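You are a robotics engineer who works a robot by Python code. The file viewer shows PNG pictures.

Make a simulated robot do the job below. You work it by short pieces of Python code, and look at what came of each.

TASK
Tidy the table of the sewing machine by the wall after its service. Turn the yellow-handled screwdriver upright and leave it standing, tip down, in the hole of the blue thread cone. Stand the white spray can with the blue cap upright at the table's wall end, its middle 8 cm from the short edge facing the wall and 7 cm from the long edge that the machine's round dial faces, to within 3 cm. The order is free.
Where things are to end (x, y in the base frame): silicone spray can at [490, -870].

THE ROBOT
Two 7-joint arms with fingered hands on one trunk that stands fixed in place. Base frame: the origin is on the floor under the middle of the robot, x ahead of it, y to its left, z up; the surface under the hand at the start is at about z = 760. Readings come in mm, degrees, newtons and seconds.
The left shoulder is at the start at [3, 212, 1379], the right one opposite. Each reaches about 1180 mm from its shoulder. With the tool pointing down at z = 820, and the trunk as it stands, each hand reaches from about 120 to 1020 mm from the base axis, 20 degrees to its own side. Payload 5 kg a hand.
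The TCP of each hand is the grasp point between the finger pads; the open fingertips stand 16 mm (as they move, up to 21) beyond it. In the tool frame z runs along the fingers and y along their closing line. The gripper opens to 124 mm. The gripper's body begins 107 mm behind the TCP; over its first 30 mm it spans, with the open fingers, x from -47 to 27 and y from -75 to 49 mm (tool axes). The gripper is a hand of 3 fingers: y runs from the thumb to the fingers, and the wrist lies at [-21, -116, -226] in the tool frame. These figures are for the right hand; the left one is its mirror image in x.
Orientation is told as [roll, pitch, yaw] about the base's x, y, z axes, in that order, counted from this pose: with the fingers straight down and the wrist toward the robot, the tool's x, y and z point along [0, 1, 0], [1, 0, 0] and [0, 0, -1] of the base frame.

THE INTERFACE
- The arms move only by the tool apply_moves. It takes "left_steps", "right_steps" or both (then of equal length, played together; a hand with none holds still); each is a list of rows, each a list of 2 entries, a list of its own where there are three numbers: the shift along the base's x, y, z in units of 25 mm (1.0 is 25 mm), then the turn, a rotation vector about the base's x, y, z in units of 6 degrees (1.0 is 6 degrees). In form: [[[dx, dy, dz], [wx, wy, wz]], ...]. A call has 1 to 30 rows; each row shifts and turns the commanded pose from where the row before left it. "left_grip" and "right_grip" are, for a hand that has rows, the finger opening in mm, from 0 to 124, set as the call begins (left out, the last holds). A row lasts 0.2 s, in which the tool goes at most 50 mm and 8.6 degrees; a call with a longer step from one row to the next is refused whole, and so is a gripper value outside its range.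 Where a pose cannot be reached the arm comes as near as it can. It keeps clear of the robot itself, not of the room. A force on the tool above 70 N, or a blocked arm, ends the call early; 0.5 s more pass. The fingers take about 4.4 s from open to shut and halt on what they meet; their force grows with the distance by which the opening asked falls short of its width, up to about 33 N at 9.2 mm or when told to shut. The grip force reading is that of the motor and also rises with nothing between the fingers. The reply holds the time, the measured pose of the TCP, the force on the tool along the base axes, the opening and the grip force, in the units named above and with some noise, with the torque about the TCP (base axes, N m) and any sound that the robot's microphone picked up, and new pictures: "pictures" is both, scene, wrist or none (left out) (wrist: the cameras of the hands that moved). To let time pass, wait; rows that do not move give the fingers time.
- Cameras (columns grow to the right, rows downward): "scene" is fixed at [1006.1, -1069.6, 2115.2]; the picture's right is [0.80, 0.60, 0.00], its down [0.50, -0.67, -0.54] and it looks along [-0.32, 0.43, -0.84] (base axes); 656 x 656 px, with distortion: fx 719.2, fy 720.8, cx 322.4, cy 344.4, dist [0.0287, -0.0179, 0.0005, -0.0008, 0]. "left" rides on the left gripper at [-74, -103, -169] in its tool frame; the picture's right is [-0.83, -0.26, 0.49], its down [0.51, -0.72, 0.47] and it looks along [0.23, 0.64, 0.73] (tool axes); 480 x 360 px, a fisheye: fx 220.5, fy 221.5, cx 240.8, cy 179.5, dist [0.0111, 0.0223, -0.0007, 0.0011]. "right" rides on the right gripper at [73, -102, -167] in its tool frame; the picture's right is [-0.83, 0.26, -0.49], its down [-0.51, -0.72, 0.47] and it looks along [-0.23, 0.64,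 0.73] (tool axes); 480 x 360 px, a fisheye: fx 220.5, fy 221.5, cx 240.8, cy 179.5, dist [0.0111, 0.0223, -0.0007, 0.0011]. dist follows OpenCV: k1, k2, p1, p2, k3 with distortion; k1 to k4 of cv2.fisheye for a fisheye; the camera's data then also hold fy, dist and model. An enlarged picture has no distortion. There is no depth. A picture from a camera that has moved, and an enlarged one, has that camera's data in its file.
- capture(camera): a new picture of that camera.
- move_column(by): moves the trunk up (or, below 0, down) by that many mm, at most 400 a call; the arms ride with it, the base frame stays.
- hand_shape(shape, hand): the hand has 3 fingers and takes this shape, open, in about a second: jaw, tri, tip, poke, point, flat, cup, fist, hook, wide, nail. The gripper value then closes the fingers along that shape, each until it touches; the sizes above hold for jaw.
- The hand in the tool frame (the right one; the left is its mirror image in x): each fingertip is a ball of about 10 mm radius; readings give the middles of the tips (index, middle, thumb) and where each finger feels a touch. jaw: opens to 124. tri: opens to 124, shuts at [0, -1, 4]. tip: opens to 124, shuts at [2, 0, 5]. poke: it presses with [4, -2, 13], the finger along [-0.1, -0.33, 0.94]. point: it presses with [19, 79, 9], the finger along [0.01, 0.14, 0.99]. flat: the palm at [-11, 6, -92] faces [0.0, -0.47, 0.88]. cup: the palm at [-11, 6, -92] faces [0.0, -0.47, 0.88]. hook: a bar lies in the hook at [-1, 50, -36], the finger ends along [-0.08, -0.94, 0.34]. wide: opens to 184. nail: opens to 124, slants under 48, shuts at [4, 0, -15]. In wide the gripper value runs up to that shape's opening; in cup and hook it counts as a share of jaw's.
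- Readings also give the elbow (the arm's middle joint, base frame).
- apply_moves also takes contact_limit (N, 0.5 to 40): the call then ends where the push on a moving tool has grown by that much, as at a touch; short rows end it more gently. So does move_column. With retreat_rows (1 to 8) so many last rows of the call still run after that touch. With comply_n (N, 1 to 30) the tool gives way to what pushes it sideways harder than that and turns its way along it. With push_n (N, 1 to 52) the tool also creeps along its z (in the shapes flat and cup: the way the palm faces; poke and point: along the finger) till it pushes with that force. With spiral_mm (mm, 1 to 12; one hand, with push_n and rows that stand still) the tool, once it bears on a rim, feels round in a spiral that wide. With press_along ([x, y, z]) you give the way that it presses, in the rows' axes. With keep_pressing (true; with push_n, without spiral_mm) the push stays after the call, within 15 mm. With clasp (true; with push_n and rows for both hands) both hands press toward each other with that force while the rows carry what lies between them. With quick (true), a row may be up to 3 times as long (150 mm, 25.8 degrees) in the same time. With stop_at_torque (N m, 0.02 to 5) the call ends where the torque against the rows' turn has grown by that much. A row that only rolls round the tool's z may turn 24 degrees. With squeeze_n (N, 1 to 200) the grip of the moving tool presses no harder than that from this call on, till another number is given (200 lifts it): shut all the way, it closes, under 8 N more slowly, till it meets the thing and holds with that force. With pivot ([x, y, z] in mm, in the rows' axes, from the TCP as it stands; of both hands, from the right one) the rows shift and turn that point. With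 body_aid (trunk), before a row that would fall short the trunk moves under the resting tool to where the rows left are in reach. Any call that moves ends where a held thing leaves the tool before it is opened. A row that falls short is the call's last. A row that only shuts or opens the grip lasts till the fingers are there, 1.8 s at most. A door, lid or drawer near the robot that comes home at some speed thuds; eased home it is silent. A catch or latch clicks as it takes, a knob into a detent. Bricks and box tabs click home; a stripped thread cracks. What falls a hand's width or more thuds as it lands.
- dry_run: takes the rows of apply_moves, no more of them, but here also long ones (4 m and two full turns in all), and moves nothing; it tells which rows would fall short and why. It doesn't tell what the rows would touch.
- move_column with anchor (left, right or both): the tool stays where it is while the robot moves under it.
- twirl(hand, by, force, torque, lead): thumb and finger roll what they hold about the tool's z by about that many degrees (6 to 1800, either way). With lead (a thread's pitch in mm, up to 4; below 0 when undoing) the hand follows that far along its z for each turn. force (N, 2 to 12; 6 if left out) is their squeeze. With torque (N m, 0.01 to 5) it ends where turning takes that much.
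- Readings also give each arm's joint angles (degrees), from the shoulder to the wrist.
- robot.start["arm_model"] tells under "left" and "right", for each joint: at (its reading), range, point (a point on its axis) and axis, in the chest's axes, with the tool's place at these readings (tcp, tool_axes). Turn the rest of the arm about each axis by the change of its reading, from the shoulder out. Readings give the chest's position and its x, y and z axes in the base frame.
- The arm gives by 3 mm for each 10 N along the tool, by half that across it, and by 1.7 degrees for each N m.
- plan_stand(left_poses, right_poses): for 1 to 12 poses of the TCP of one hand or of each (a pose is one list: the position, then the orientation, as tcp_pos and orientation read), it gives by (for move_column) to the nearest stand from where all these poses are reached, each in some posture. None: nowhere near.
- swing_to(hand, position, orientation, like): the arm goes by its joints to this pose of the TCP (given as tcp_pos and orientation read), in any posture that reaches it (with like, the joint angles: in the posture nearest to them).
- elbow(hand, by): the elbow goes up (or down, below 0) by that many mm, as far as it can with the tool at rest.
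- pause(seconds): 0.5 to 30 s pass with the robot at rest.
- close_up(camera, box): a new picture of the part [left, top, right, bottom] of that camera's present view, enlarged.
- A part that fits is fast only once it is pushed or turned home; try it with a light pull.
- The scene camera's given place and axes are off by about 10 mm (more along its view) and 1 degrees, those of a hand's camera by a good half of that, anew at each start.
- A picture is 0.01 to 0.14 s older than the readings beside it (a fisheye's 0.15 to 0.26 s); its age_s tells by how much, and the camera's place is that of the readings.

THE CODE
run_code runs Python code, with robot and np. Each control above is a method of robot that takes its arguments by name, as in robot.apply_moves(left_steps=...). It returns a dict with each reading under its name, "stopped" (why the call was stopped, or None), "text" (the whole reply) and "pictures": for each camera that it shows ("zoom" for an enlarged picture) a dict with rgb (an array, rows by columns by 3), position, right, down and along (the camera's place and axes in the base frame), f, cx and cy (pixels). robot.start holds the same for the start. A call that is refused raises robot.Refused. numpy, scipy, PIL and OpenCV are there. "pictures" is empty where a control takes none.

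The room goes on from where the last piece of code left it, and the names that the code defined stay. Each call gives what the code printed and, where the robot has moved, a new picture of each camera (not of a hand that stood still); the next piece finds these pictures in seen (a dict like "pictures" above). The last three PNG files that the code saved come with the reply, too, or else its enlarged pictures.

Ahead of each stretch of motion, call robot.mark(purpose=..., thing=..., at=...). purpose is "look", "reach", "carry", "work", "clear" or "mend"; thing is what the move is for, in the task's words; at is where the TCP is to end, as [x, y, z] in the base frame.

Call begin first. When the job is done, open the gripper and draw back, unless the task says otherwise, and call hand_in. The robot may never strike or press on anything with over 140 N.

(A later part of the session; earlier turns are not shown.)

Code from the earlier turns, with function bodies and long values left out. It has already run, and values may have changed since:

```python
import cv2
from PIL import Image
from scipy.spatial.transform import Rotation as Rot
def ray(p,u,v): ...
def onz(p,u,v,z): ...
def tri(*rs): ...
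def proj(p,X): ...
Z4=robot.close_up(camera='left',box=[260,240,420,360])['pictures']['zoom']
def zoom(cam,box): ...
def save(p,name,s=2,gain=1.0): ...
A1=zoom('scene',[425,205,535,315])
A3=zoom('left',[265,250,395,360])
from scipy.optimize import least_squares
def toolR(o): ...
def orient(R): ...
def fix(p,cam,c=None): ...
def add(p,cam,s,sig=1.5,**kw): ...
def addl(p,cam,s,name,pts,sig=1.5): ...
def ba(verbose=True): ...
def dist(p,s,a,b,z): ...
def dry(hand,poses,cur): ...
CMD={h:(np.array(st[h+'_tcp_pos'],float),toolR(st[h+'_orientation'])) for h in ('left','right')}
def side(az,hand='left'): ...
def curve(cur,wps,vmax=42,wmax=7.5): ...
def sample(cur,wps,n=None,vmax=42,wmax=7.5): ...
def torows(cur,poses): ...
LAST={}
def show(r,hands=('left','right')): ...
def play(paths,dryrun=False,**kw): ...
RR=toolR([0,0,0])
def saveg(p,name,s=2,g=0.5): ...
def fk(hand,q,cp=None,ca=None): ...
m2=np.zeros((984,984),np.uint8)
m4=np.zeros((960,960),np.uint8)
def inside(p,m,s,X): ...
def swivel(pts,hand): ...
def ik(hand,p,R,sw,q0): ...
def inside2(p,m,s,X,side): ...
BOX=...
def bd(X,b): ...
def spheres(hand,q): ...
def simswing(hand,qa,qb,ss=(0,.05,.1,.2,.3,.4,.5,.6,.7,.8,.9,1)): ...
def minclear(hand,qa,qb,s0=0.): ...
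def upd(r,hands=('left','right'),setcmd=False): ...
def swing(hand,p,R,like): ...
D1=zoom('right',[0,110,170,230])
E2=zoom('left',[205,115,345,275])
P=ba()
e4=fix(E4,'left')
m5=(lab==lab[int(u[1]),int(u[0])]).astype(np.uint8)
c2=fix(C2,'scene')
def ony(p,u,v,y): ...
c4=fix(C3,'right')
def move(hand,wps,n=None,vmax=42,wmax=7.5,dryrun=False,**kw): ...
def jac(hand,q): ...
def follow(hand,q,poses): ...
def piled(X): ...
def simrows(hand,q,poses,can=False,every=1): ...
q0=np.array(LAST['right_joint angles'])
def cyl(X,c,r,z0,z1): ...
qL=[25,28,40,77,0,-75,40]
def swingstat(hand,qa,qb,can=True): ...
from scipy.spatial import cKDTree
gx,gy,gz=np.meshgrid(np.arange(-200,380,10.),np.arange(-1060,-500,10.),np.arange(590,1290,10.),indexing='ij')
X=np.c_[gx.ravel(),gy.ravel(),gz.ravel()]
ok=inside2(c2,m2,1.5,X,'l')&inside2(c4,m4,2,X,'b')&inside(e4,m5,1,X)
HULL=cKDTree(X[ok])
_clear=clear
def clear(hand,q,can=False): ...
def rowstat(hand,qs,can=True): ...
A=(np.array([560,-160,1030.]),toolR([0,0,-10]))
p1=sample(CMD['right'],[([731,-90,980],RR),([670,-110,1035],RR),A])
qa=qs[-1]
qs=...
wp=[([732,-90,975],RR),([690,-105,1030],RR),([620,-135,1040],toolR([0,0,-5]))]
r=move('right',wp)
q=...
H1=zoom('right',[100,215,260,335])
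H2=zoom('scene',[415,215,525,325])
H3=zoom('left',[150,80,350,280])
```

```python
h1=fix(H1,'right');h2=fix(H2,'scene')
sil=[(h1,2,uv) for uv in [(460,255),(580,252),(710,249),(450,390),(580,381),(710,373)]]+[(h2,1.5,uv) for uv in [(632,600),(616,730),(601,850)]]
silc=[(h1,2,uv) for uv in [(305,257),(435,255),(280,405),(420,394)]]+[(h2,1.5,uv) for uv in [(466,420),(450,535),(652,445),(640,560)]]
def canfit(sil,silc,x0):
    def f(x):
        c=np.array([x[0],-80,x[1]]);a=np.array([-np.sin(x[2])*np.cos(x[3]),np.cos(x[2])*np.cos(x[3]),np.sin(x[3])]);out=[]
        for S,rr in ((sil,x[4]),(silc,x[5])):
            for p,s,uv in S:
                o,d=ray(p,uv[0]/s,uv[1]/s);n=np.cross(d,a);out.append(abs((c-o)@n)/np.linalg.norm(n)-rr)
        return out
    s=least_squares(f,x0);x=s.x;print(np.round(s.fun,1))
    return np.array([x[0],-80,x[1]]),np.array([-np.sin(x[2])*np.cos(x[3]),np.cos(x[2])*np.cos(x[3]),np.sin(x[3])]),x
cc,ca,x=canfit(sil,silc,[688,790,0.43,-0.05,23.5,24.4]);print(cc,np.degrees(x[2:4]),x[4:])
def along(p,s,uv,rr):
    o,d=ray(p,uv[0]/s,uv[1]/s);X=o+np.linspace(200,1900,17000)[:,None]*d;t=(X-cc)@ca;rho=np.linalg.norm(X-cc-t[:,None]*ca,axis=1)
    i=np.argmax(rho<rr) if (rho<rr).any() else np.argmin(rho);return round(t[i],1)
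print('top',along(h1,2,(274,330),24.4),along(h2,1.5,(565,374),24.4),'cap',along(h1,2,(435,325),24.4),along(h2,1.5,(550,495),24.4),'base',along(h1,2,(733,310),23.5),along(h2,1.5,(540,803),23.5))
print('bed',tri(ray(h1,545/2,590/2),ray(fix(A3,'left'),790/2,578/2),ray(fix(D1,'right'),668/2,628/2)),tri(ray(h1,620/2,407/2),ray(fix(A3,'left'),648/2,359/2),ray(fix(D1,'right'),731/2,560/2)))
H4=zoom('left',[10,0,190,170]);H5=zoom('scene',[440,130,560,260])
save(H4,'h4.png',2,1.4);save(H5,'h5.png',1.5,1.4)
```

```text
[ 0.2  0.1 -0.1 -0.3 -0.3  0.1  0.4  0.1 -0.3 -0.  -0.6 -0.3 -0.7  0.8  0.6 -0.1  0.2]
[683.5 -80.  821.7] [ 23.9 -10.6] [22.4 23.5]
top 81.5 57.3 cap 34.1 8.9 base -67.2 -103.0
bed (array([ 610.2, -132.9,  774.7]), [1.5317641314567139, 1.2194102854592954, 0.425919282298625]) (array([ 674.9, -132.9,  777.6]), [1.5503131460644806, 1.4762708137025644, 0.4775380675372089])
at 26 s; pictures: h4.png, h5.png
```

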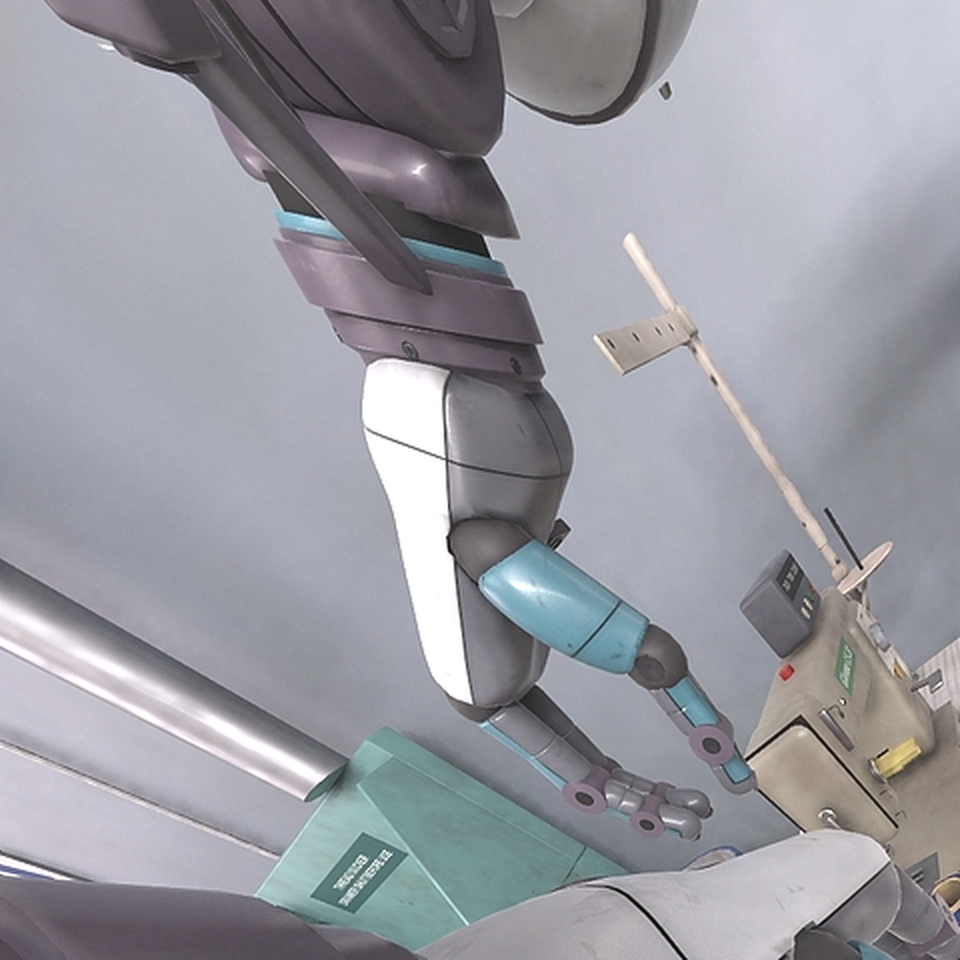

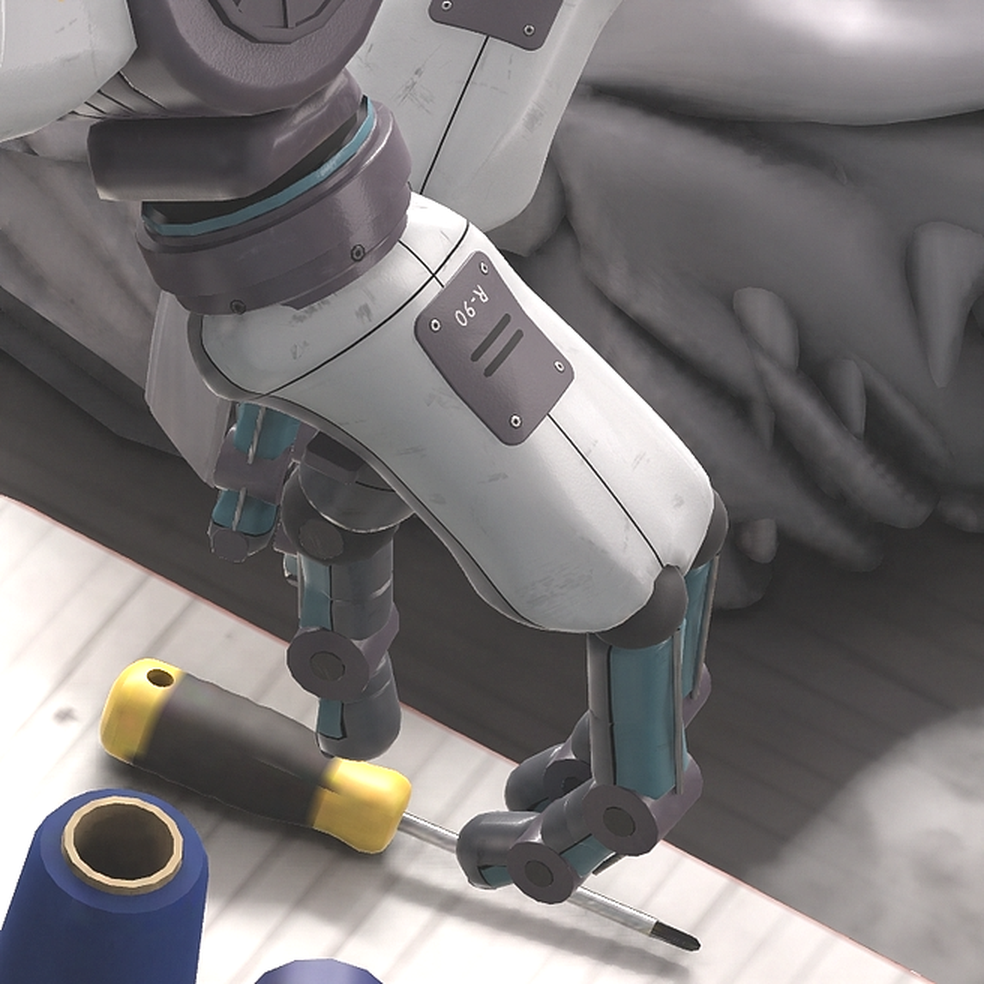

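```python
def circ(c,a,t,rr,n=120):
    u=np.cross(a,[0,0,1.]) if abs(a[2])<.9 else np.cross(a,[1.,0,0]);u/=np.linalg.norm(u);v=np.cross(a,u);th=np.linspace(0,2*np.pi,n)
    return c+t*a+rr*(np.cos(th)[:,None]*u+np.sin(th)[:,None]*v)
ends=[(h1,2,(274,330),0),(h2,1.5,(565,374),0),(h2,1.5,(500,385),0),(h2,1.5,(630,405),0),(h1,2,(435,325),1),(h2,1.5,(550,495),1),(h1,2,(733,310),2),(h2,1.5,(540,803),2),(h2,1.5,(520,930),2),(h2,1.5,(592,895),2),(fix(H3,'left'),2,(443,570),0),(fix(H3,'left'),2,(410,614),0),(fix(H3,'left'),2,(395,553),0)]
def axis(x): return np.array([x[0],-80,x[1]]),np.array([-np.sin(x[2])*np.cos(x[3]),np.cos(x[2])*np.cos(x[3]),np.sin(x[3])])
def f(x):
    c,a=axis(x);out=[]
    for S,rr in ((sil,x[4]),(silc,x[5])):
        for p,s,uv in S:
            o,d=ray(p,uv[0]/s,uv[1]/s);n=np.cross(d,a);out.append(abs((c-o)@n)/np.linalg.norm(n)-rr)
    for p,s,uv,k in ends:
        o,d=ray(p,uv[0]/s,uv[1]/s);out.append(np.linalg.norm(np.cross(circ(c,a,x[6+k],x[4] if k==2 else x[5],1500)-o,d),axis=1).min())
    return out
s=least_squares(f,[688,796,0.42,-0.1,23.3,24.4,80,32,-78],x_scale=[1,1,.01,.01,1,1,1,1,1]);x=s.x;cc,ca=axis(x);print(np.round(s.fun,1));print(cc,ca.tolist(),np.degrees(x[2:4]),x[4:])
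print('top',cc+x[6]*ca,'base',cc+x[8]*ca);CAN=x.copy()
h4=fix(H4,'left');pT=np.array(LAST['right_tcp_pos']);RTn=toolR(LAST['right_orientation'])
def tooluv(p,s,uv,xx):
    o,d=ray(p,uv[0]/s,uv[1]/s);o=RTn.T@(o-pT);d=RTn.T@d;return o+d*(xx-o[0])/d[0]
for n,uv,xx in [('index tip',(686,822),8),('index dip',(647,825),22),('index pip',(583,798),26),('index mcp',(480,700),19),('thumb tip',(735,778),0),('thumb ip',(711,745),13),('thumb mcp',(655,660),6),('thumb mid',(570,605),12),('thumb base',(490,555),15),('palm',(548,660),-10)]: print(n,tooluv(h4,2,uv,xx))
h5=fix(H5,'scene')
for n,uv,xx in [('mid tip',(495,850),-16.6),('mid dip',(538,873),-28),('mid pip',(617,818),-28),('mid mcp',(640,605),-17),('thumb tip',(360,722),0),('thumb ip',(325,665),-10),('thumb mcp',(322,540),-8)]: print(n,tooluv(h5,1.5,uv,xx))
```

```text
[ 1.3  1.3  1.2 -0.4 -0.3  0.2 -0.5 -0.9 -1.3  1.1  0.6 -0.5 -0.8  0.9  0.9 -0.7 -0.5  2.   0.5  0.4  1.7  0.1  0.1  0.2  0.3  0.3  0.7  0.9  0.6
  1.1]
[686.8 -80.  798.5] [-0.40899501033861335, 0.9018115444306961, -0.13949559078924437] [24.4 -8. ] [ 23.2  24.2  81.2  33.8 -75.2]
top [653.6  -6.8 787.1] base [ 717.6 -147.8  809. ]
index tip [ 8.  20.4  4. ]
index dip [ 22.   30.1 -11.4]
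index pip [ 26.   38.1 -42.1]
index mcp [ 19.   28.9 -95.5]
thumb tip [  0.  -26.6   3.1]
thumb ip [ 13.  -40.5 -20.5]
thumb mcp [  6.  -51.  -61.4]
thumb mid [ 12.  -43.8 -94. ]
thumb base [  15.   -36.6 -119. ]
palm [-10.    3.6 -89.1]
mid tip [-16.6  22.3   7.6]
mid dip [-28.   38.5  -5.4]
mid pip [-28.   53.5 -37.4]
mid mcp [-17.   38.9 -95.9]
thumb tip [  0.  -28.3   7. ]
thumb ip [-10.  -38.1 -17.4]
thumb mcp [ -8.  -48.1 -55.9]
at 26 s; pictures: none, as the robot has not moved
```

```python
def handpts(hand,w):
    e=(w-30)/2;sx=1 if hand=='right' else -1;L=[]
    def seg(a,b,ra,rb,n=5):
        for s in np.linspace(0,1,n): L.append(list(np.array(a)*(1-s)+np.array(b)*s)+[ra*(1-s)+rb*s])
    seg((0,-26-e,3),(2,-39-e*.8,-19),11,13);seg((2,-39-e*.8,-19),(4,-50-e*.42,-59),13,16);seg((4,-50-e*.42,-59),(12,-36,-119),17,18)
    for x0,x1 in ((8.5,18),(-16,-17)):
        seg((x0,24+e,5),(x0,35+e*.9,-9),11,13);seg((x0,35+e*.9,-9),((x0+x1)/2,47+e*.55,-40),13,14);seg(((x0+x1)/2,47+e*.55,-40),(x1,35,-96),14,14)
    seg((-5,18,-100),(-15,-45,-140),32,34);seg((-21,-65,-158),(-21,-116,-226),46,58);seg((10,-85,-170),(73,-102,-167),12,22)
    L=np.array(L);L[:,0]*=sx;return L[:,:3],L[:,3]
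def handw(hand,p,R,w):
    X,r=handpts(hand,w);return np.array(p)+X@R.T,r
def coned(X):
    rho=np.hypot(X[:,0]-P['cone'][0],X[:,1]-P['cone'][1]);rr=np.interp(X[:,2],[760,882],[35,25]);d=np.c_[rho-rr,X[:,2]-887]
    return np.linalg.norm(np.maximum(d,0),axis=1)+np.minimum(d.max(1),0)
BOX['bed']=([608,-700,760],[790,-130,778])
def hclear(hand,p,R,w,other=None,extra=None):
    X,r=handw(hand,p,R,w)
    if extra is not None: X=np.r_[X,np.array(p)+extra[0]@R.T];r=np.r_[r,extra[1]]
    o={'cone':int((coned(X)-r).min())}
    for k in ('mach','bed','table','knob','dial'): o[k]=int((bd(X,BOX[k])-r).min())
    o['disc']=int((cyl(X,(654,-842),68,945,965)-r).min())
    if other is not None:
        Y,s=other;o['other']=int((np.linalg.norm(X[:,None]-Y[None],axis=2)-r[:,None]-s[None]).min())
    return o
def cangrasp(t,roll,tilt,depth=2.0):
    x=ca;y=np.cross([0,0,-1.],x);y/=np.linalg.norm(y);R=np.array([x,y,np.cross(x,y)]).T
    R=R@Rot.from_euler('x',roll,degrees=True).as_matrix()@Rot.from_euler('y',-tilt,degrees=True).as_matrix()
    return cc+t*ca-R@np.array([-2,0,4-depth]),R
LH=handw('left',*CMD['left'],124)
for t in (0,10):
    for roll in (10,20,30):
        for tilt in (5,12):
            p,R=cangrasp(t,roll,tilt);print(t,roll,tilt,p,orient(R),'wrist',(p+R@[-21,-116,-226]).round(),hclear('right',p,R,64,LH))
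def sidetilt(az,tilt): return side(az,'right')@Rot.from_euler('y',-tilt,degrees=True).as_matrix()
for az in (-30,-45,-55):
    R=sidetilt(az,10);print(az,R[:,2].round(2).tolist(),hclear('right',[490,-870,846],R,70))
    for sw in (-60,-80):
        for qi in ([10,25,20,65,60,-20,-100],[10,25,20,65,-100,20,60]):
            q,c,pp=ik('right',[490,-870,846],R,sw,qi);cl=clear('right',q);print('   ',sw,q.round(),round(c,1),pp[3].round(),pp[5].round(),cl['pile'],cl['hull'],cl['table'])
```

```text
0 10 5 [686.1 -77.7 799.9] [-13.1   9.9  23. ] wrist [ 604.  -79. 1041.] {'cone': -4, 'mach': 90, 'bed': 32, 'table': 15, 'knob': 135, 'dial': 413, 'disc': 643, 'other': 1}
0 10 12 [686.  -77.6 799.6] [-20.1   9.9  23. ] wrist [ 593.  -54. 1036.] {'cone': -9, 'mach': 113, 'bed': 32, 'table': 14, 'knob': 151, 'dial': 436, 'disc': 666, 'other': -13}
0 20 5 [686.4 -77.6 799.9] [-13.5  19.8  21.5] wrist [ 644.  -59. 1051.] {'cone': 5, 'mach': 105, 'bed': 38, 'table': 8, 'knob': 149, 'dial': 432, 'disc': 661, 'other': -6}
0 20 12 [686.2 -77.5 799.6] [-20.5  19.8  21.5] wrist [ 632.  -35. 1045.] {'cone': 1, 'mach': 115, 'bed': 38, 'table': 7, 'knob': 165, 'dial': 451, 'disc': 680, 'other': -20}
0 30 5 [686.6 -77.5 799.7] [-14.2  29.7  19.8] wrist [ 684.  -41. 1052.] {'cone': 11, 'mach': 117, 'bed': 37, 'table': 2, 'knob': 166, 'dial': 448, 'disc': 676, 'other': 1}
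0 30 12 [686.4 -77.4 799.5] [-21.2  29.7  19.8] wrist [ 672.  -16. 1047.] {'cone': 9, 'mach': 117, 'bed': 38, 'table': 1, 'knob': 170, 'dial': 451, 'disc': 683, 'other': -14}
10 10 5 [682.  -68.7 798.5] [-13.1   9.9  23. ] wrist [ 600.  -70. 1040.] {'cone': -10, 'mach': 100, 'bed': 39, 'table': 13, 'knob': 143, 'dial': 422, 'disc': 652, 'other': -7}
10 10 12 [681.9 -68.5 798.2] [-20.1   9.9  23. ] wrist [ 589.  -45. 1034.] {'cone': -13, 'mach': 122, 'bed': 39, 'table': 12, 'knob': 160, 'dial': 445, 'disc': 675, 'other': -18}
10 20 5 [682.3 -68.6 798.5] [-13.5  19.8  21.5] wrist [ 640.  -50. 1049.] {'cone': 0, 'mach': 114, 'bed': 44, 'table': 7, 'knob': 157, 'dial': 441, 'disc': 670, 'other': -16}
10 20 12 [682.1 -68.4 798.2] [-20.5  19.8  21.5] wrist [ 628.  -26. 1044.] {'cone': -2, 'mach': 124, 'bed': 44, 'table': 6, 'knob': 173, 'dial': 460, 'disc': 689, 'other': -23}
10 30 5 [682.6 -68.5 798.3] [-14.2  29.7  19.8] wrist [ 680.  -32. 1051.] {'cone': 5, 'mach': 126, 'bed': 46, 'table': 1, 'knob': 173, 'dial': 457, 'disc': 685, 'other': -4}
10 30 12 [682.4 -68.4 798.1] [-21.2  29.7  19.8] wrist [ 668.   -7. 1045.] {'cone': 3, 'mach': 126, 'bed': 47, 'table': 0, 'knob': 179, 'dial': 460, 'disc': 692, 'other': -16}
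-30 [0.85, -0.49, -0.17] {'cone': 555, 'mach': 150, 'bed': 158, 'table': 53, 'knob': 389, 'dial': 204, 'disc': 111}
    -60 [  1.  22.  30.  77. 117.  34.  -7.] 0.0 [  -6. -408.  942.] [ 352. -657.  864.] -42 -12 53
    -60 [  2.  22.  31.  77. -63. -34. 172.] 0.1 [  -4. -406.  941.] [ 352. -657.  865.] -41 -11 53
    -80 [  9.  13.  44.  77. 112.  22. -19.] 0.0 [  48. -340.  920.] [ 352. -657.  864.] -12 16 53
    -80 [  9.  13.  44.  77. -68. -22. 161.] 0.0 [  48. -340.  920.] [ 352. -657.  864.] -12 17 53
-45 [0.7, -0.7, -0.17] {'cone': 507, 'mach': 140, 'bed': 151, 'table': 46, 'knob': 334, 'dial': 150, 'disc': 105}
    -60 [  6.  24.  23.  74. 117.  55.  -4.] 0.0 [  32. -417.  947.] [ 412. -628.  864.] -1 28 52
    -60 [  8.  20.  28.  75. -65. -51. 172.] 10.2 [  43. -393.  937.] [ 412. -629.  869.] 12 39 54
    -80 [ 12.  14.  37.  74. 106.  43. -10.] 0.0 [  76. -346.  925.] [ 412. -628.  864.] 32 58 52
    -80 [ 12.  14.  37.  74. -74. -43. 170.] 0.0 [  76. -346.  925.] [ 412. -628.  864.] 32 58 52
-55 [0.56, -0.81, -0.17] {'cone': 485, 'mach': 131, 'bed': 117, 'table': 46, 'knob': 306, 'dial': 108, 'disc': 99}
    -60 [ 11.  25.  18.  69. 118.  67.  -1.] 0.0 [  67. -425.  955.] [ 455. -619.  864.] 20 47 51
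    -60 [ 13.  19.  27.  71. -67. -61. 172.] 36.9 [  84. -384.  939.] [ 453. -619.  873.] 42 63 56
    -80 [ 16.  15.  33.  69. 104.  56.  -6.] 0.0 [ 105. -357.  934.] [ 455. -619.  864.] 62 74 51
    -80 [ 16.  14.  35.  70. -76. -54. 172.] 3.6 [ 110. -348.  932.] [ 455. -619.  868.] 64 77 52
at 26 s; pictures: none, as the robot has not moved
```

```python
e2=fix(E2,'left');d1=fix(D1,'right');a1=fix(A1,'scene');z4=fix(Z4,'left')
def mid(p,s,a,b):
    o,d=ray(p,a[0]/s,a[1]/s);_,e=ray(p,b[0]/s,b[1]/s);m=d+e;return o,m/np.linalg.norm(m)
pairs=[(e2,2,(575,617),(632,723)),(e2,2,(480,667),(530,775)),(e2,2,(410,727),(448,800)),(a1,1.5,(305,124),(246,234)),(a1,1.5,(400,165),(350,280)),(a1,1.5,(494,219),(454,308)),(z4,1,(90,380),(128,370)),(z4,1,(115,433),(147,419)),(z4,1,(78,342),(104,332))]
def f(x):
    c=np.array([565,x[0],x[1]]);a=P['tip']-c;a/=np.linalg.norm(a);out=[]
    for p,s,u,v in pairs:
        dd=[]
        for uv in (u,v):
            o,d=ray(p,uv[0]/s,uv[1]/s);n=np.cross(d,a);dd.append((c-o)@n/np.linalg.norm(n))
        out.append(((dd[0]+dd[1])/2,abs(dd[0]-dd[1])))
    return np.array(out)
s=least_squares(lambda x:f(x)[:,0],[81,777]);print(s.x,f(s.x).T)
sc0=np.array([565,*s.x]);sa=P['tip']-sc0;SL=np.linalg.norm(sa);sa/=SL;print(sc0,sa.tolist(),SL)
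y=np.cross([0,0,-1.],sa);y/=np.linalg.norm(y);RG=np.array([sa,y,np.cross(sa,y)]).T@Rot.from_euler('y',11,degrees=True).as_matrix()
pG=sc0-RG@[0,0,2.0];print(pG,orient(RG),'tips',[pG+RG@v for v in ([-8.5,27,5],[16,27,5],[0,-27,3.5])])
LG=handw('left',pG,RG,34)
for t in (-10,-5,0):
    for roll in (18,24):
        p,R=cangrasp(t,roll,10);print(t,roll,p,orient(R),[hclear('right',p+R@[0,2,-b],R,60,LG) for b in (0,40)])
ql=np.array(LAST['left_joint angles'])
qs=follow('left',ql,sample(CMD['left'],[(pG+[-4,0,50],RG),(pG,RG)]));print(qs[-1],fk('left',qs[-1])[2][3])
```

```text
[ 80.3 774.2] [[-0.1 -0.2  0.5  0.2 -0.2  0.1 -0.5 -0.2  0.6]
 [31.8 32.2 22.8 33.4 33.6 26.  37.7 31.8 28.5]]
[565.   80.3 774.2] [0.984254585803717, 0.167399997641442, -0.05674637533797871] 165.48085446935158
[564.7  80.2 776.1] [  7.7   0.  -80.3] tips [array([561.6,  52.3, 770. ]), array([585.6,  56.4, 773.4]), array([560.7, 106.9, 772.7])]
-10 18 [690.3 -86.5 801.1] [-18.4  17.8  21.8] [{'cone': 8, 'mach': 107, 'bed': 32, 'table': 10, 'knob': 150, 'dial': 435, 'disc': 664, 'other': 52}, {'cone': 16, 'mach': 123, 'bed': 64, 'table': 46, 'knob': 166, 'dial': 453, 'disc': 682, 'other': 75}]
-10 24 [690.5 -86.5 801. ] [-18.8  23.8  20.8] [{'cone': 14, 'mach': 108, 'bed': 30, 'table': 6, 'knob': 160, 'dial': 443, 'disc': 672, 'other': 58}, {'cone': 24, 'mach': 125, 'bed': 60, 'table': 41, 'knob': 168, 'dial': 455, 'disc': 686, 'other': 77}]
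-5 18 [688.3 -82.  800.4] [-18.4  17.8  21.8] [{'cone': 5, 'mach': 111, 'bed': 34, 'table': 9, 'knob': 154, 'dial': 440, 'disc': 669, 'other': 49}, {'cone': 14, 'mach': 128, 'bed': 67, 'table': 45, 'knob': 170, 'dial': 457, 'disc': 686, 'other': 71}]
-5 24 [688.4 -82.  800.3] [-18.8  23.8  20.8] [{'cone': 12, 'mach': 113, 'bed': 35, 'table': 5, 'knob': 164, 'dial': 448, 'disc': 677, 'other': 55}, {'cone': 21, 'mach': 130, 'bed': 64, 'table': 40, 'knob': 173, 'dial': 459, 'disc': 691, 'other': 72}]
0 18 [686.2 -77.5 799.7] [-18.4  17.8  21.8] [{'cone': 2, 'mach': 116, 'bed': 37, 'table': 9, 'knob': 158, 'dial': 444, 'disc': 673, 'other': 45}, {'cone': 12, 'mach': 132, 'bed': 70, 'table': 45, 'knob': 175, 'dial': 462, 'disc': 691, 'other': 66}]
0 24 [686.4 -77.4 799.6] [-18.8  23.8  20.8] [{'cone': 9, 'mach': 117, 'bed': 39, 'table': 5, 'knob': 167, 'dial': 452, 'disc': 681, 'other': 51}, {'cone': 19, 'mach': 134, 'bed': 67, 'table': 39, 'knob': 177, 'dial': 464, 'disc': 695, 'other': 68}]
[ 68.   45.  -99.1  99.   74.3 -28.6 -29.2] [ 320.1  525.3 1200. ]
at 26 s; pictures: none, as the robot has not moved
```

```python
robot.mark(purpose='reach',thing='yellow-handled screwdriver',at=[565,80,777])
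wp=[(pG+[-4,0,32],RG)]
move('left',wp,n=10,dryrun=True)
r=move('left',wp,n=10,left_grip=56)
J1=zoom('left',[170,120,330,280]);J2=zoom('scene',[415,170,525,280]);J3=zoom('right',[20,200,180,330])
save(J1,'j1.png',2,1.3);save(J2,'j2.png',1.5,1.2);save(J3,'j3.png',2)
print(proj(fix(J1,'left'),[P['hole'],P['k1']])*2)
```

```text
every row is in reach
left fingertips at the last pose, as now bent (base frame): [[564.0, 9.0, 805.0], [589.0, 12.0, 807.0], [549.0, 151.0, 808.0]]
t 28.9 stopped None
left {'tcp_pos': [559.9, 79.9, 809.0], 'orientation': [8.2, 0.0, -80.6], 'force': [0.9, 0.1, 0.2], 'moment': [-0.01, 0.0, -0.03], 'width': 56.5, 'grip_force': 0.1, 'shape': 'jaw', 'fingertips': [[-7.9, 37.4, 4.7], [15.7, 36.9, 5.3], [-0.3, -39.5, 2.4]], 'joint angles': [69.2, 46.8, -97.5, 102.8, 73.1, -31.3, -27.1], 'elbow': [315.2, 534.3, 1213.6], "joints allow a turn about the tool's z of": [190.0, -200.0]}
['trunk travel left (down, up): [-564.0, -1.0]', 'chest position: [-17.1, 0.9, 1381.5]', 'stops so far: 1']
swivels [np.float64(4.0), np.float64(6.8)]
[[582.3 566. ]
 [777.2 526.5]]
at 29 s; pictures: scene, left, j1.png, j2.png, j3.png
```

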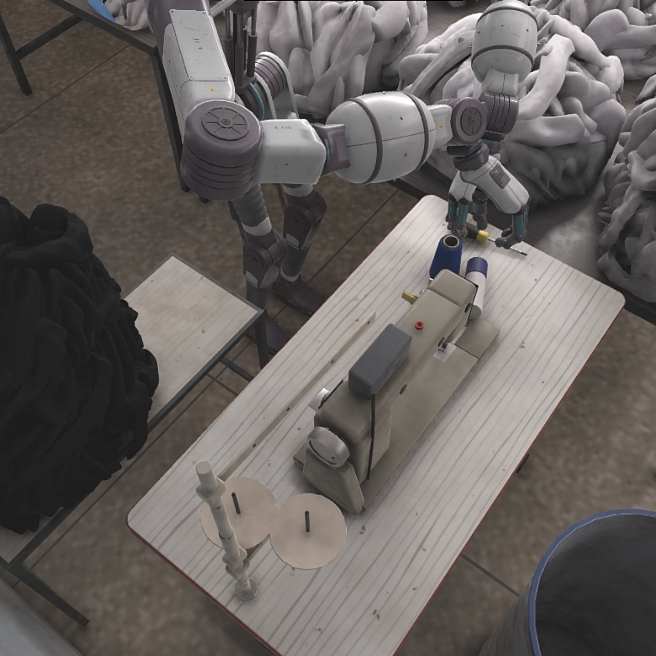

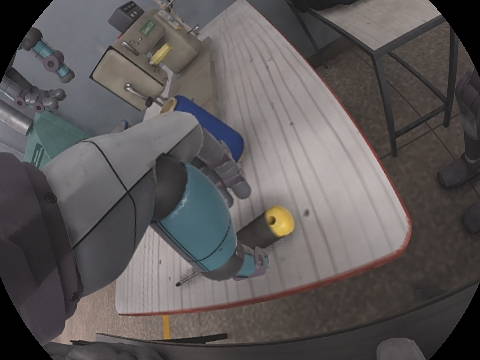

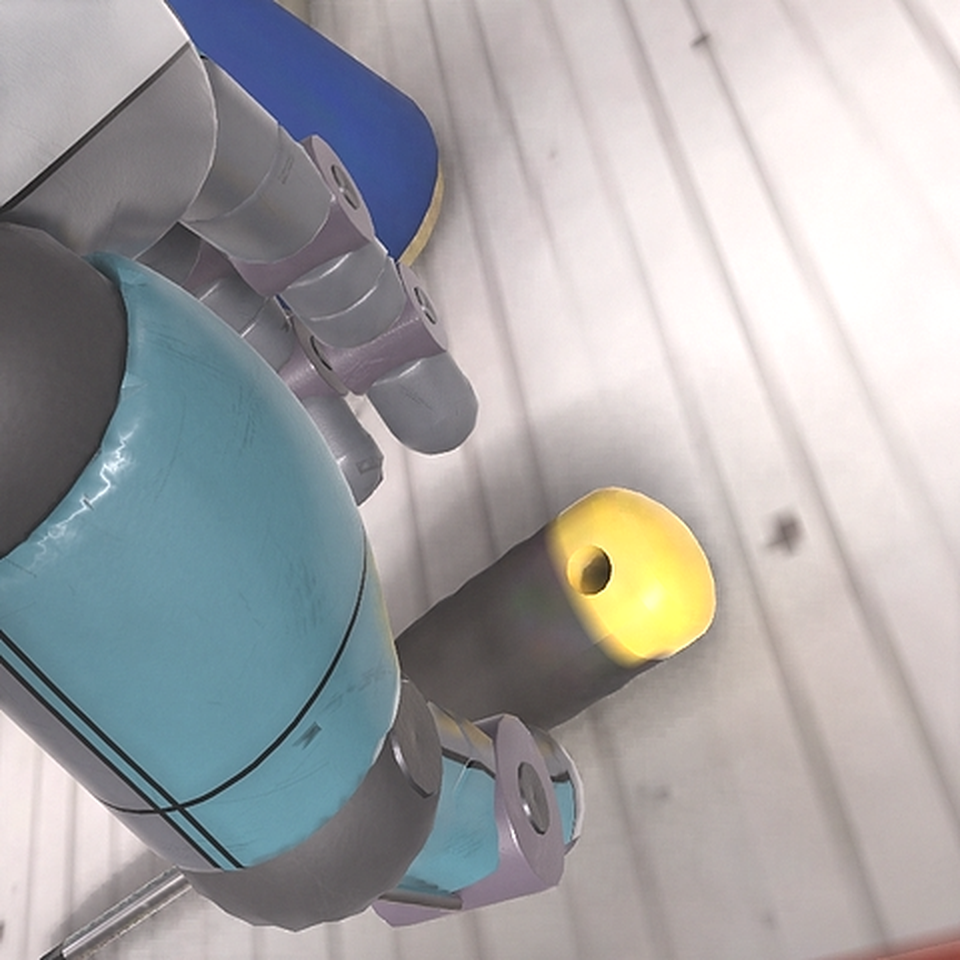

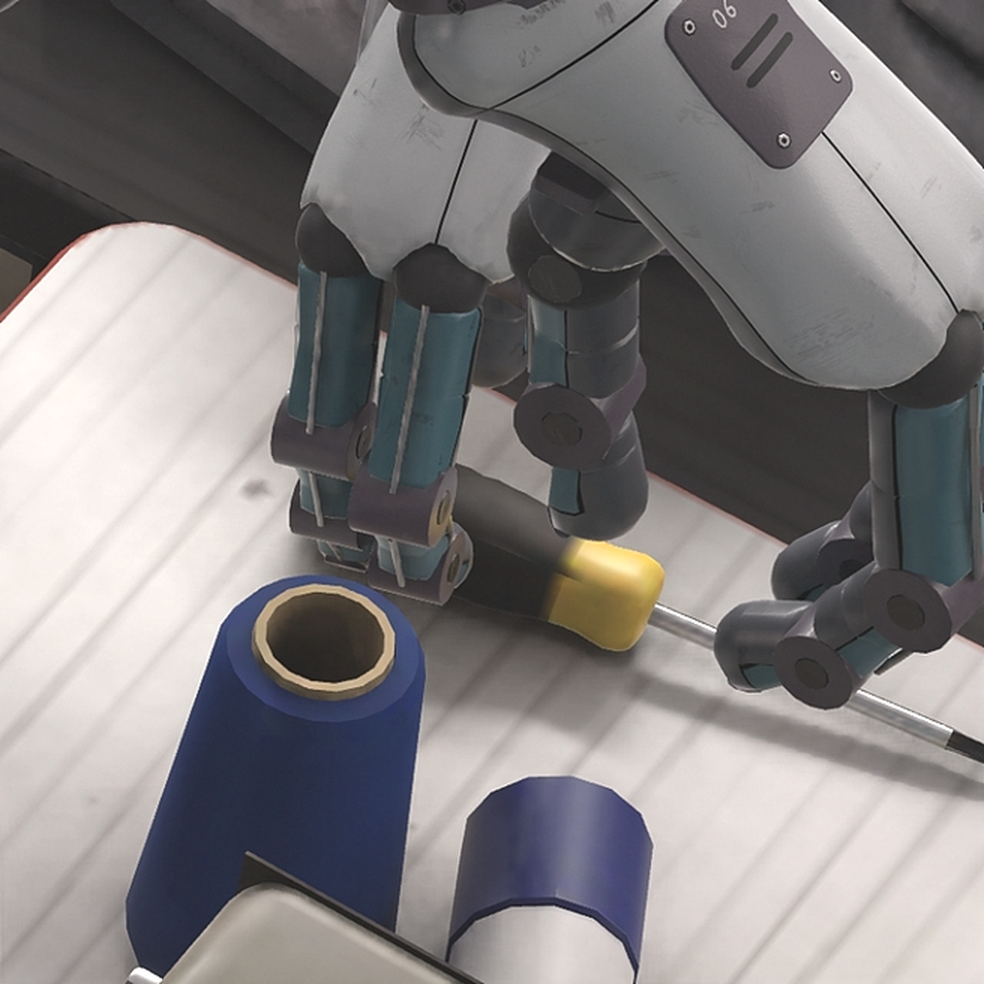

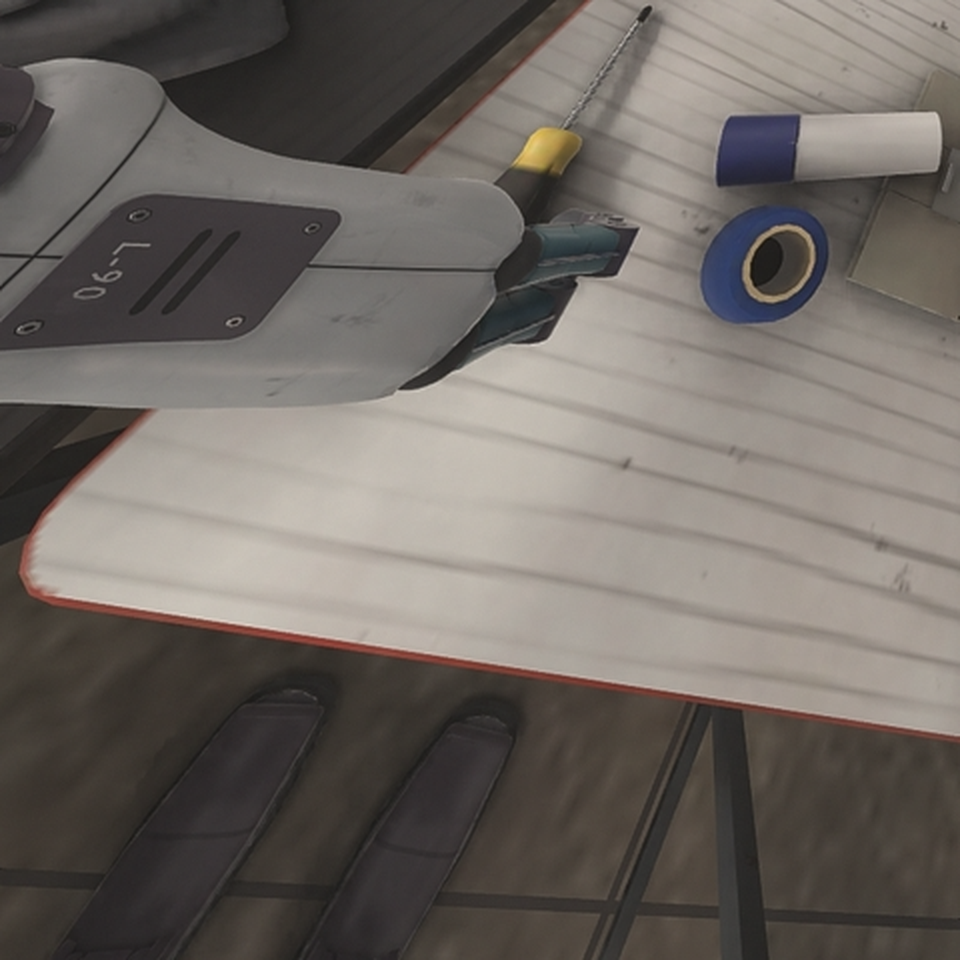

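```python
LG=handw('left',*CMD['left'],56)
pC,RC=cangrasp(-4,22,11);pC=pC+RC@[0,1.0,0]
axT=RC.T@ca;cT=RC.T@(cc-pC)
CANX=(np.array([cT+t*axT for t in np.linspace(-55,60,6)]),np.full(6,30.))
print(pC,orient(RC),hclear('right',pC,RC,62,LG),axT.tolist())
def full(q,w=46,can=True):
    p,R,pts=fk('right',q);o=hclear('right',p,R,w,LG,CANX if can else None)
    X,r=spheres('right',q);X=X[:10];r=r[:10].copy();r[3]=80
    o['a_hull']=int((HULL.query(X)[0]-r).min());o['a_pile']=int((piled(X)-r).min());o['a_cone']=int((coned(X)-r).min())
    o['a_room']=int(min((bd(X,BOX[k])-r).min() for k in ('mach','table','knob','dial','ctl')));return o
def stat(qs,**k):
    cs=[full(q,**k) for q in qs];return {k:min(c[k] for c in cs) for k in cs[0]}
def prt(qs,every=2):
    for i,q in enumerate(qs):
        if i%every==0 or i==len(qs)-1:
            p,R,pts=fk('right',q);print('  ',i,p.round(),q.round(),'E',pts[3].round(),'sw',round(swivel(pts,'right')),'W',pts[5].round(),'up',round(np.degrees(np.arcsin((R@axT)[2]))))
qn=np.array(LAST['right_joint angles'])
for sw0 in (-55,-70):
    qe=qn
    for sw in np.linspace(0,sw0,5): qe,c,pp=ik('right',*CMD['right'],sw,qe)
    print('sw0',sw0,qe.round(),pp[3])
    app=sample(CMD['right'],[(pC-RC@[0,0,110],RC),(pC,RC)]);qs=follow('right',qe,app);print(stat(qs,w=62,can=False));qg=qs[-1];prt([qg])
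    for azU,pU in [(20,[690,-110,1010]),(0,[640,-130,1010])]:
        path=sample((pC,RC),[(pC+[35,10,70],RC),([735,-70,950],RC),(pU,sidetilt(azU,11)),([520,-220,980],sidetilt(-10,11)),([505,-500,880],sidetilt(-30,11)),([490,-870,860],sidetilt(-50,11))])
        qs=follow('right',qg,path);print(stat(qs[2:]));prt(qs,3)
```

```text
[688.8 -80.7 799.8] [-19.6  21.8  21.2] {'cone': 7, 'mach': 112, 'bed': 36, 'table': 6, 'knob': 163, 'dial': 448, 'disc': 677, 'other': 27} [0.9816271834476642, -1.9618727781683112e-17, -0.19080899537654486]
sw0 -55 [ 42.  22. -31. 108.  18. -94.  35.] [ 289.  -371.1 1029.2]
{'cone': 7, 'mach': 102, 'bed': 36, 'table': 6, 'knob': 163, 'dial': 436, 'disc': 651, 'other': 27, 'a_hull': 224, 'a_pile': 180, 'a_cone': 72, 'a_room': 49}
   0 [689. -81. 800.] [ 45.  18. -51.  82.  19. -87.  12.] E [ 310. -328. 1030.] sw -45 W [ 644.  -38. 1047.] up -8
{'cone': 52, 'mach': 28, 'bed': 72, 'table': 16, 'knob': 52, 'dial': 80, 'disc': 66, 'other': 82, 'a_hull': 97, 'a_pile': 79, 'a_cone': 124, 'a_room': 59}
   0 [697. -78. 811.] [ 46.  17. -51.  81.  19. -87.  12.] E [ 317. -324. 1035.] sw -45 W [ 652.  -36. 1058.] up -8
   3 [731. -70. 915.] [ 53.  16. -48.  82.  22. -95.  10.] E [ 359. -313. 1075.] sw -46 W [ 687.  -28. 1161.] up -8
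   6 [735. -70. 965.] [ 50.  18. -41.  91.  22. -94.  20.] E [ 343. -333. 1064.] sw -50 W [ 663.  -64. 1209.] up 0
   9 [732. -73. 982.] [ 42.  19. -33. 100.  17. -86.  34.] E [ 294. -350. 1024.] sw -56 W [ 616. -106. 1206.] up 13
   12 [728. -77. 994.] [ 33.  18. -26. 108.   9. -77.  49.] E [ 233. -347.  981.] sw -62 W [ 565. -132. 1182.] up 29
   15 [ 721.  -83. 1003.] [ 23.  14. -20. 113.  -2. -66.  64.] E [ 164. -313.  939.] sw -70 W [ 516. -139. 1143.] up 45
   18 [ 711.  -92. 1008.] [ 13.   5. -14. 115. -17. -54.  80.] E [  92. -241.  909.] sw -83 W [ 476. -126. 1097.] up 63
   21 [ 698. -103. 1010.] [  6. -10.  -7. 114. -35. -38.  96.] E [  30. -126.  908.] sw -102 W [ 448.  -98. 1053.] up 80
code38:17: RuntimeWarning: invalid value encountered in arcsin
  p,R,pts=fk('right',q);print('  ',i,p.round(),q.round(),'E',pts[3].round(),'sw',round(swivel(pts,'right')),'W',pts[5].round(),'up',round(np.degrees(np.arcsin((R@axT)[2]))))
Traceback (most recent call last):
  File "code38", line 26, in <module>
    qs=follow('right',qg,path);print(stat(qs[2:]));prt(qs,3)
                                                   ~~~^^^^^^
  File "code38", line 17, in prt
    p,R,pts=fk('right',q);print('  ',i,p.round(),q.round(),'E',pts[3].round(),'sw',round(swivel(pts,'right')),'W',pts[5].round(),'up',round(np.degrees(np.arcsin((R@axT)[2]))))
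                                                                                                                                      ~~~~~^^^^^^^^^^^^^^^^^^^^^^^^^^^^^^^^^^^
ValueError: cannot convert float NaN to integer
at 29 s; pictures: none, as the robot has not moved
```

```python
def prt(qs,every=2):
    for i,q in enumerate(qs):
        if i%every==0 or i==len(qs)-1:
            p,R,pts=fk('right',q);c=full(q);print('  ',i,p.round(),q.round(),'E',pts[3].round(),'sw',round(swivel(pts,'right')),'up',round(np.degrees(np.arcsin(min(1,(R@axT)[2])))),c['a_hull'],c['a_pile'])
for sw0 in (7,-15,-30):
    qe=qn
    for sw in np.linspace(7,sw0,4): qe,c,pp=ik('right',*CMD['right'],sw,qe)
    print('sw0',sw0,qe.round(),pp[3])
    app=sample(CMD['right'],[(pC-RC@[0,0,110],RC),(pC,RC)]);qs=follow('right',qe,app);qg=qs[-1];prt([qg])
    for azU,pU in [(20,[690,-110,1010])]:
        path=sample((pC,RC),[(pC+[35,10,70],RC),([735,-70,950],RC),(pU,sidetilt(azU,11)),([520,-220,980],sidetilt(5,11)),([505,-500,880],sidetilt(-25,11)),([490,-870,860],sidetilt(-50,11))])
        qs=follow('right',qg,path);print(stat(qs[2:]));prt(qs,3)
```

```text
sw0 7 [  93.   42. -102.  108.   46.  -66.   79.] [ 380.1 -505.6 1350.7]
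   0 [689. -81. 800.] [  85.   23. -114.   82.   56.  -62.   46.] E [ 444. -364. 1269.] sw 16 up -8 306 283
{'cone': 52, 'mach': 25, 'bed': 71, 'table': 16, 'knob': 53, 'dial': 80, 'disc': 66, 'other': 82, 'a_hull': -59, 'a_pile': -125, 'a_cone': 155, 'a_room': 74}
   0 [696. -78. 811.] [  85.   22. -114.   81.   57.  -62.   45.] E [ 446. -362. 1275.] sw 16 up -8 309 287
   3 [731. -70. 914.] [  92.   23. -110.   82.   64.  -67.   39.] E [ 454. -365. 1330.] sw 15 up -8 314 303
   6 [735. -70. 965.] [  94.   30. -107.   91.   59.  -64.   54.] E [ 435. -417. 1347.] sw 12 up 0 262 271
   9 [732. -73. 982.] [  90.   37. -102.  100.   45.  -60.   78.] E [ 401. -473. 1326.] sw 7 up 13 194 205
   12 [728. -77. 994.] [ 83.  43. -97. 108.  26. -60. 103.] E [ 364. -512. 1286.] sw 2 up 28 139 138
   15 [ 721.  -83. 1002.] [ 73.  46. -91. 113.   6. -64. 127.] E [ 330. -530. 1234.] sw -3 up 45 107 83
   18 [ 711.  -91. 1007.] [ 63.  45. -86. 115. -12. -72. 149.] E [ 304. -527. 1180.] sw -8 up 62 97 52
   21 [ 699. -102. 1010.] [ 54.  42. -82. 114. -26. -82. 169.] E [ 285. -505. 1126.] sw -14 up 80 104 53
   24 [ 644. -131. 1005.] [ 47.  40. -80. 117. -35. -96. 179.] E [ 257. -494. 1087.] sw -20 up 90 99 46
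   27 [ 538. -193.  988.] [  39.   47.  -83.  126.  -41. -108.  182.] E [ 197. -534. 1082.] sw -20 up 90 43 -16
   30 [ 513. -303.  946.] [  34.   52.  -80.  122.  -39. -113.  191.] E [ 154. -567. 1095.] sw -13 up 90 -7 -62
   33 [ 508. -418.  899.] [  30.   56.  -75.  114.  -32. -112.  201.] E [ 127. -589. 1112.] sw -4 up 90 -36 -91
   36 [ 503. -540.  876.] [  27.   61.  -70.  106.  -24. -109.  208.] E [ 108. -611. 1136.] sw 5 up 90 -53 -116
   39 [ 498. -663.  867.] [  26.   65.  -66.   98.  -16. -102.  213.] E [  95. -629. 1164.] sw 13 up 90 -58 -125
   42 [ 493. -787.  861.] [ 27.  66. -63.  85. -10. -94. 215.] E [  95. -636. 1177.] sw 17 up 90 -57 -120
   45 [ 490. -870.  860.] [ 28.  66. -61.  74.  -6. -88. 214.] E [ 103. -634. 1176.] sw 18 up 90 -57 -119
sw0 -15 [ 71.  41. -73. 108.  38. -78.  65.] [ 350.6 -500.6 1220.6]
   0 [689. -81. 800.] [ 68.  26. -88.  82.  42. -74.  34.] E [ 396. -385. 1167.] sw -8 up -8 255 217
{'cone': 52, 'mach': 25, 'bed': 71, 'table': 16, 'knob': 53, 'dial': 80, 'disc': 66, 'other': 82, 'a_hull': -49, 'a_pile': -84, 'a_cone': 155, 'a_room': 74}
   0 [696. -78. 811.] [ 69.  25. -88.  81.  43. -74.  33.] E [ 400. -382. 1173.] sw -8 up -8 260 223
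   3 [731. -70. 914.] [ 76.  25. -85.  82.  49. -80.  30.] E [ 423. -379. 1221.] sw -9 up -8 281 247
   6 [735. -70. 965.] [ 75.  30. -80.  91.  46. -78.  42.] E [ 405. -423. 1226.] sw -12 up 0 236 203
   9 [732. -73. 982.] [ 69.  37. -74. 100.  37. -72.  63.] E [ 365. -470. 1201.] sw -16 up 13 173 138
   12 [728. -77. 994.] [ 61.  41. -68. 108.  23. -67.  85.] E [ 320. -500. 1165.] sw -19 up 28 124 80
   15 [ 721.  -83. 1002.] [ 50.  42. -62. 113.   4. -66. 107.] E [ 274. -508. 1117.] sw -24 up 45 97 44
   18 [ 711.  -91. 1007.] [ 39.  39. -57. 115. -16. -67. 129.] E [ 228. -492. 1062.] sw -31 up 62 90 35
   21 [ 699. -102. 1010.] [ 30.  34. -52. 114. -34. -71. 149.] E [ 187. -454. 1009.] sw -40 up 80 105 54
   24 [ 644. -131. 1005.] [ 22.  31. -50. 117. -47. -81. 161.] E [ 136. -432.  975.] sw -47 up 90 106 63
   27 [ 538. -193.  988.] [ 10.  37. -49. 126. -55. -89. 165.] E [  53. -476.  983.] sw -47 up 90 28 14
   30 [ 513. -303.  946.] [  4.  41. -43. 122. -55. -95. 174.] E [  14. -505. 1000.] sw -40 up 90 -7 -9
   33 [ 508. -418.  899.] [  1.  43. -36. 114. -50. -96. 183.] E [  -3. -524. 1016.] sw -31 up 90 -23 -24
   36 [ 503. -540.  876.] [ -0.  46. -29. 106. -44. -96. 188.] E [  -8. -543. 1033.] sw -23 up 90 -36 -41
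   39 [ 498. -663.  867.] [ -1.  49. -22.  98. -37. -92. 193.] E [  -6. -564. 1055.] sw -16 up 90 -43 -62
   42 [ 493. -787.  861.] [  2.  51. -18.  85. -32. -87. 195.] E [  11. -575. 1067.] sw -13 up 90 -49 -77
   45 [ 490. -870.  860.] [  6.  51. -16.  74. -30. -82. 195.] E [  36. -577. 1071.] sw -14 up 90 -48 -84
sw0 -30 [ 57.  36. -55. 108.  31. -85.  54.] [ 327.7 -468.7 1138.2]
   0 [689. -81. 800.] [ 58.  24. -73.  82.  33. -80.  26.] E [ 363. -375. 1107.] sw -23 up -8 245 204
{'cone': 52, 'mach': 25, 'bed': 71, 'table': 16, 'knob': 53, 'dial': 80, 'disc': 66, 'other': 82, 'a_hull': 13, 'a_pile': -14, 'a_cone': 152, 'a_room': 64}
   0 [696. -78. 811.] [ 59.  24. -72.  81.  34. -81.  25.] E [ 368. -371. 1112.] sw -23 up -8 251 210
   3 [731. -70. 914.] [ 66.  23. -69.  82.  39. -87.  23.] E [ 399. -365. 1156.] sw -24 up -8 272 234
   6 [735. -70. 965.] [ 64.  27. -63.  91.  38. -85.  34.] E [ 382. -401. 1155.] sw -27 up 0 232 194
   9 [732. -73. 982.] [ 57.  32. -57. 100.  30. -78.  52.] E [ 338. -440. 1124.] sw -31 up 13 178 137
   12 [728. -77. 994.] [ 47.  35. -50. 108.  18. -72.  71.] E [ 287. -461. 1085.] sw -35 up 28 137 90
   15 [ 721.  -83. 1002.] [ 36.  34. -44. 113.   2. -66.  91.] E [ 229. -457. 1035.] sw -40 up 45 118 67
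   18 [ 711.  -91. 1007.] [ 25.  29. -37. 115. -18. -62. 111.] E [ 167. -421.  980.] sw -50 up 62 126 81
   21 [ 699. -102. 1010.] [ 16.  20. -31. 114. -38. -59. 131.] E [ 107. -354.  933.] sw -63 up 80 162 137
   24 [ 644. -131. 1005.] [  7.  14. -28. 117. -55. -62. 145.] E [  35. -307.  910.] sw -74 up 90 190 184
   27 [ 538. -193.  988.] [ -7.  17. -26. 126. -63. -66. 151.] E [ -72. -335.  922.] sw -76 up 90 150 175
   30 [ 513. -303.  946.] [-11.  18. -18. 122. -66. -70. 160.] E [-105. -346.  932.] sw -72 up 90 135 175
   33 [ 508. -418.  899.] [-11.  19. -10. 114. -65. -71. 167.] E [-102. -357.  934.] sw -65 up 90 124 164
   36 [ 503. -540.  876.] [ -9.  20.  -2. 106. -62. -72. 171.] E [ -82. -375.  936.] sw -58 up 90 107 138
   39 [ 498. -663.  867.] [ -5.  24.   6.  98. -58. -71. 174.] E [ -54. -405.  944.] sw -52 up 90 82 75
   42 [ 493. -787.  861.] [  0.  28.  11.  85. -54. -69. 176.] E [ -10. -438.  957.] sw -50 up 90 49 17
   45 [ 490. -870.  860.] [  6.  31.  13.  74. -53. -67. 178.] E [  31. -462.  972.] sw -49 up 90 13 -14
at 29 s; pictures: none, as the robot has not moved
```

```python
robot.mark(purpose='mend',thing='white spray can',at=[float(v) for v in pC.round()])
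r=robot.elbow(hand='right',by=-222);LAST.update(r);show(r,['right']);print(swivel(fk('right',r['right_joint angles'])[2],'right'))
if r['stopped'] is None:
    wp=[(pC-RC@[0,0,130],RC),(pC-RC@[0,0,48],RC)]
    print(stat(follow('right',r['right_joint angles'],sample(CMD['right'],wp)),w=62,can=False));move('right',wp,dryrun=True)
    r=move('right',wp,vmax=32,right_grip=62)
    K1=zoom('right',[130,160,310,330]);K2=zoom('scene',[425,205,535,315]);K3=zoom('left',[60,40,260,220])
    def overlay(p,cam,name,s,curves,gain=1.):
        im=cv2.resize(np.clip(p['rgb']*gain,0,255).astype(np.uint8),None,fx=s,fy=s,interpolation=cv2.INTER_CUBIC);q=fix(p,cam)
        for C in curves:
            for u,v in (proj(q,C)+.5)*s-.5:
                if abs(u)<5000 and abs(v)<5000: cv2.circle(im,(int(round(u)),int(round(v))),1,(255,0,0),-1)
        Image.fromarray(im).save(name)
    cur=[circ(cc,ca,CAN[6],CAN[5]),circ(cc,ca,CAN[7],CAN[5]),circ(cc,ca,CAN[8],CAN[4]),circ(P['cone'],np.array([0,0,1.]),0,17.5)]
    overlay(K1,'right','k1.png',2,cur);overlay(K2,'scene','k2.png',1.5,cur);overlay(K3,'left','k3.png',2,cur,1.3)
```

```text
t 31.3 stopped None
right {'tcp_pos': [698.1, -103.0, 1028.8], 'orientation': [0.3, -0.3, -0.1], 'force': [-0.3, 0.4, -0.4], 'moment': [0.01, 0.01, -0.01], 'width': 29.8, 'grip_force': 0.2, 'shape': 'jaw', 'fingertips': [[8.1, 24.9, 4.8], [-16.6, 23.6, 4.7], [0.3, -26.2, 3.4]], 'joint angles': [55.8, 35.2, -52.9, 107.8, 30.8, -86.4, 53.2], 'elbow': [326.9, -465.5, 1130.1]}
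-31.67770070139645
{'cone': 18, 'mach': 103, 'bed': 73, 'table': 48, 'knob': 174, 'dial': 437, 'disc': 652, 'other': 53, 'a_hull': 166, 'a_pile': 124, 'a_cone': 122, 'a_room': 58}
every row is in reach
right fingertips at the last pose, as now bent (base frame): [[715.0, -47.0, 828.0], [725.0, -67.0, 836.0], [675.0, -70.0, 851.0]]
t 34.4 stopped None
right {'tcp_pos': [696.6, -60.0, 842.6], 'orientation': [-19.9, 21.6, 21.0], 'force': [1.0, -0.3, 0.1], 'moment': [-0.03, 0.0, -0.02], 'width': 60.1, 'grip_force': 0.0, 'shape': 'jaw', 'fingertips': [[8.9, 40.0, 5.0], [-16.3, 40.8, 5.0], [0.0, -40.5, 2.6]], 'joint angles': [59.2, 21.9, -69.8, 82.7, 32.9, -84.6, 25.1], 'elbow': [372.9, -358.0, 1112.4], "joints allow a turn about the tool's z of": [70.0, -110.0]}
['trunk travel left (down, up): [-564.0, -1.0]', 'chest position: [-15.9, 0.4, 1380.7]', 'stops so far: 1']
swivels [np.float64(4.0), np.float64(-26.2)]
at 34 s; pictures: scene, right, k1.png, k2.png, k3.png
```

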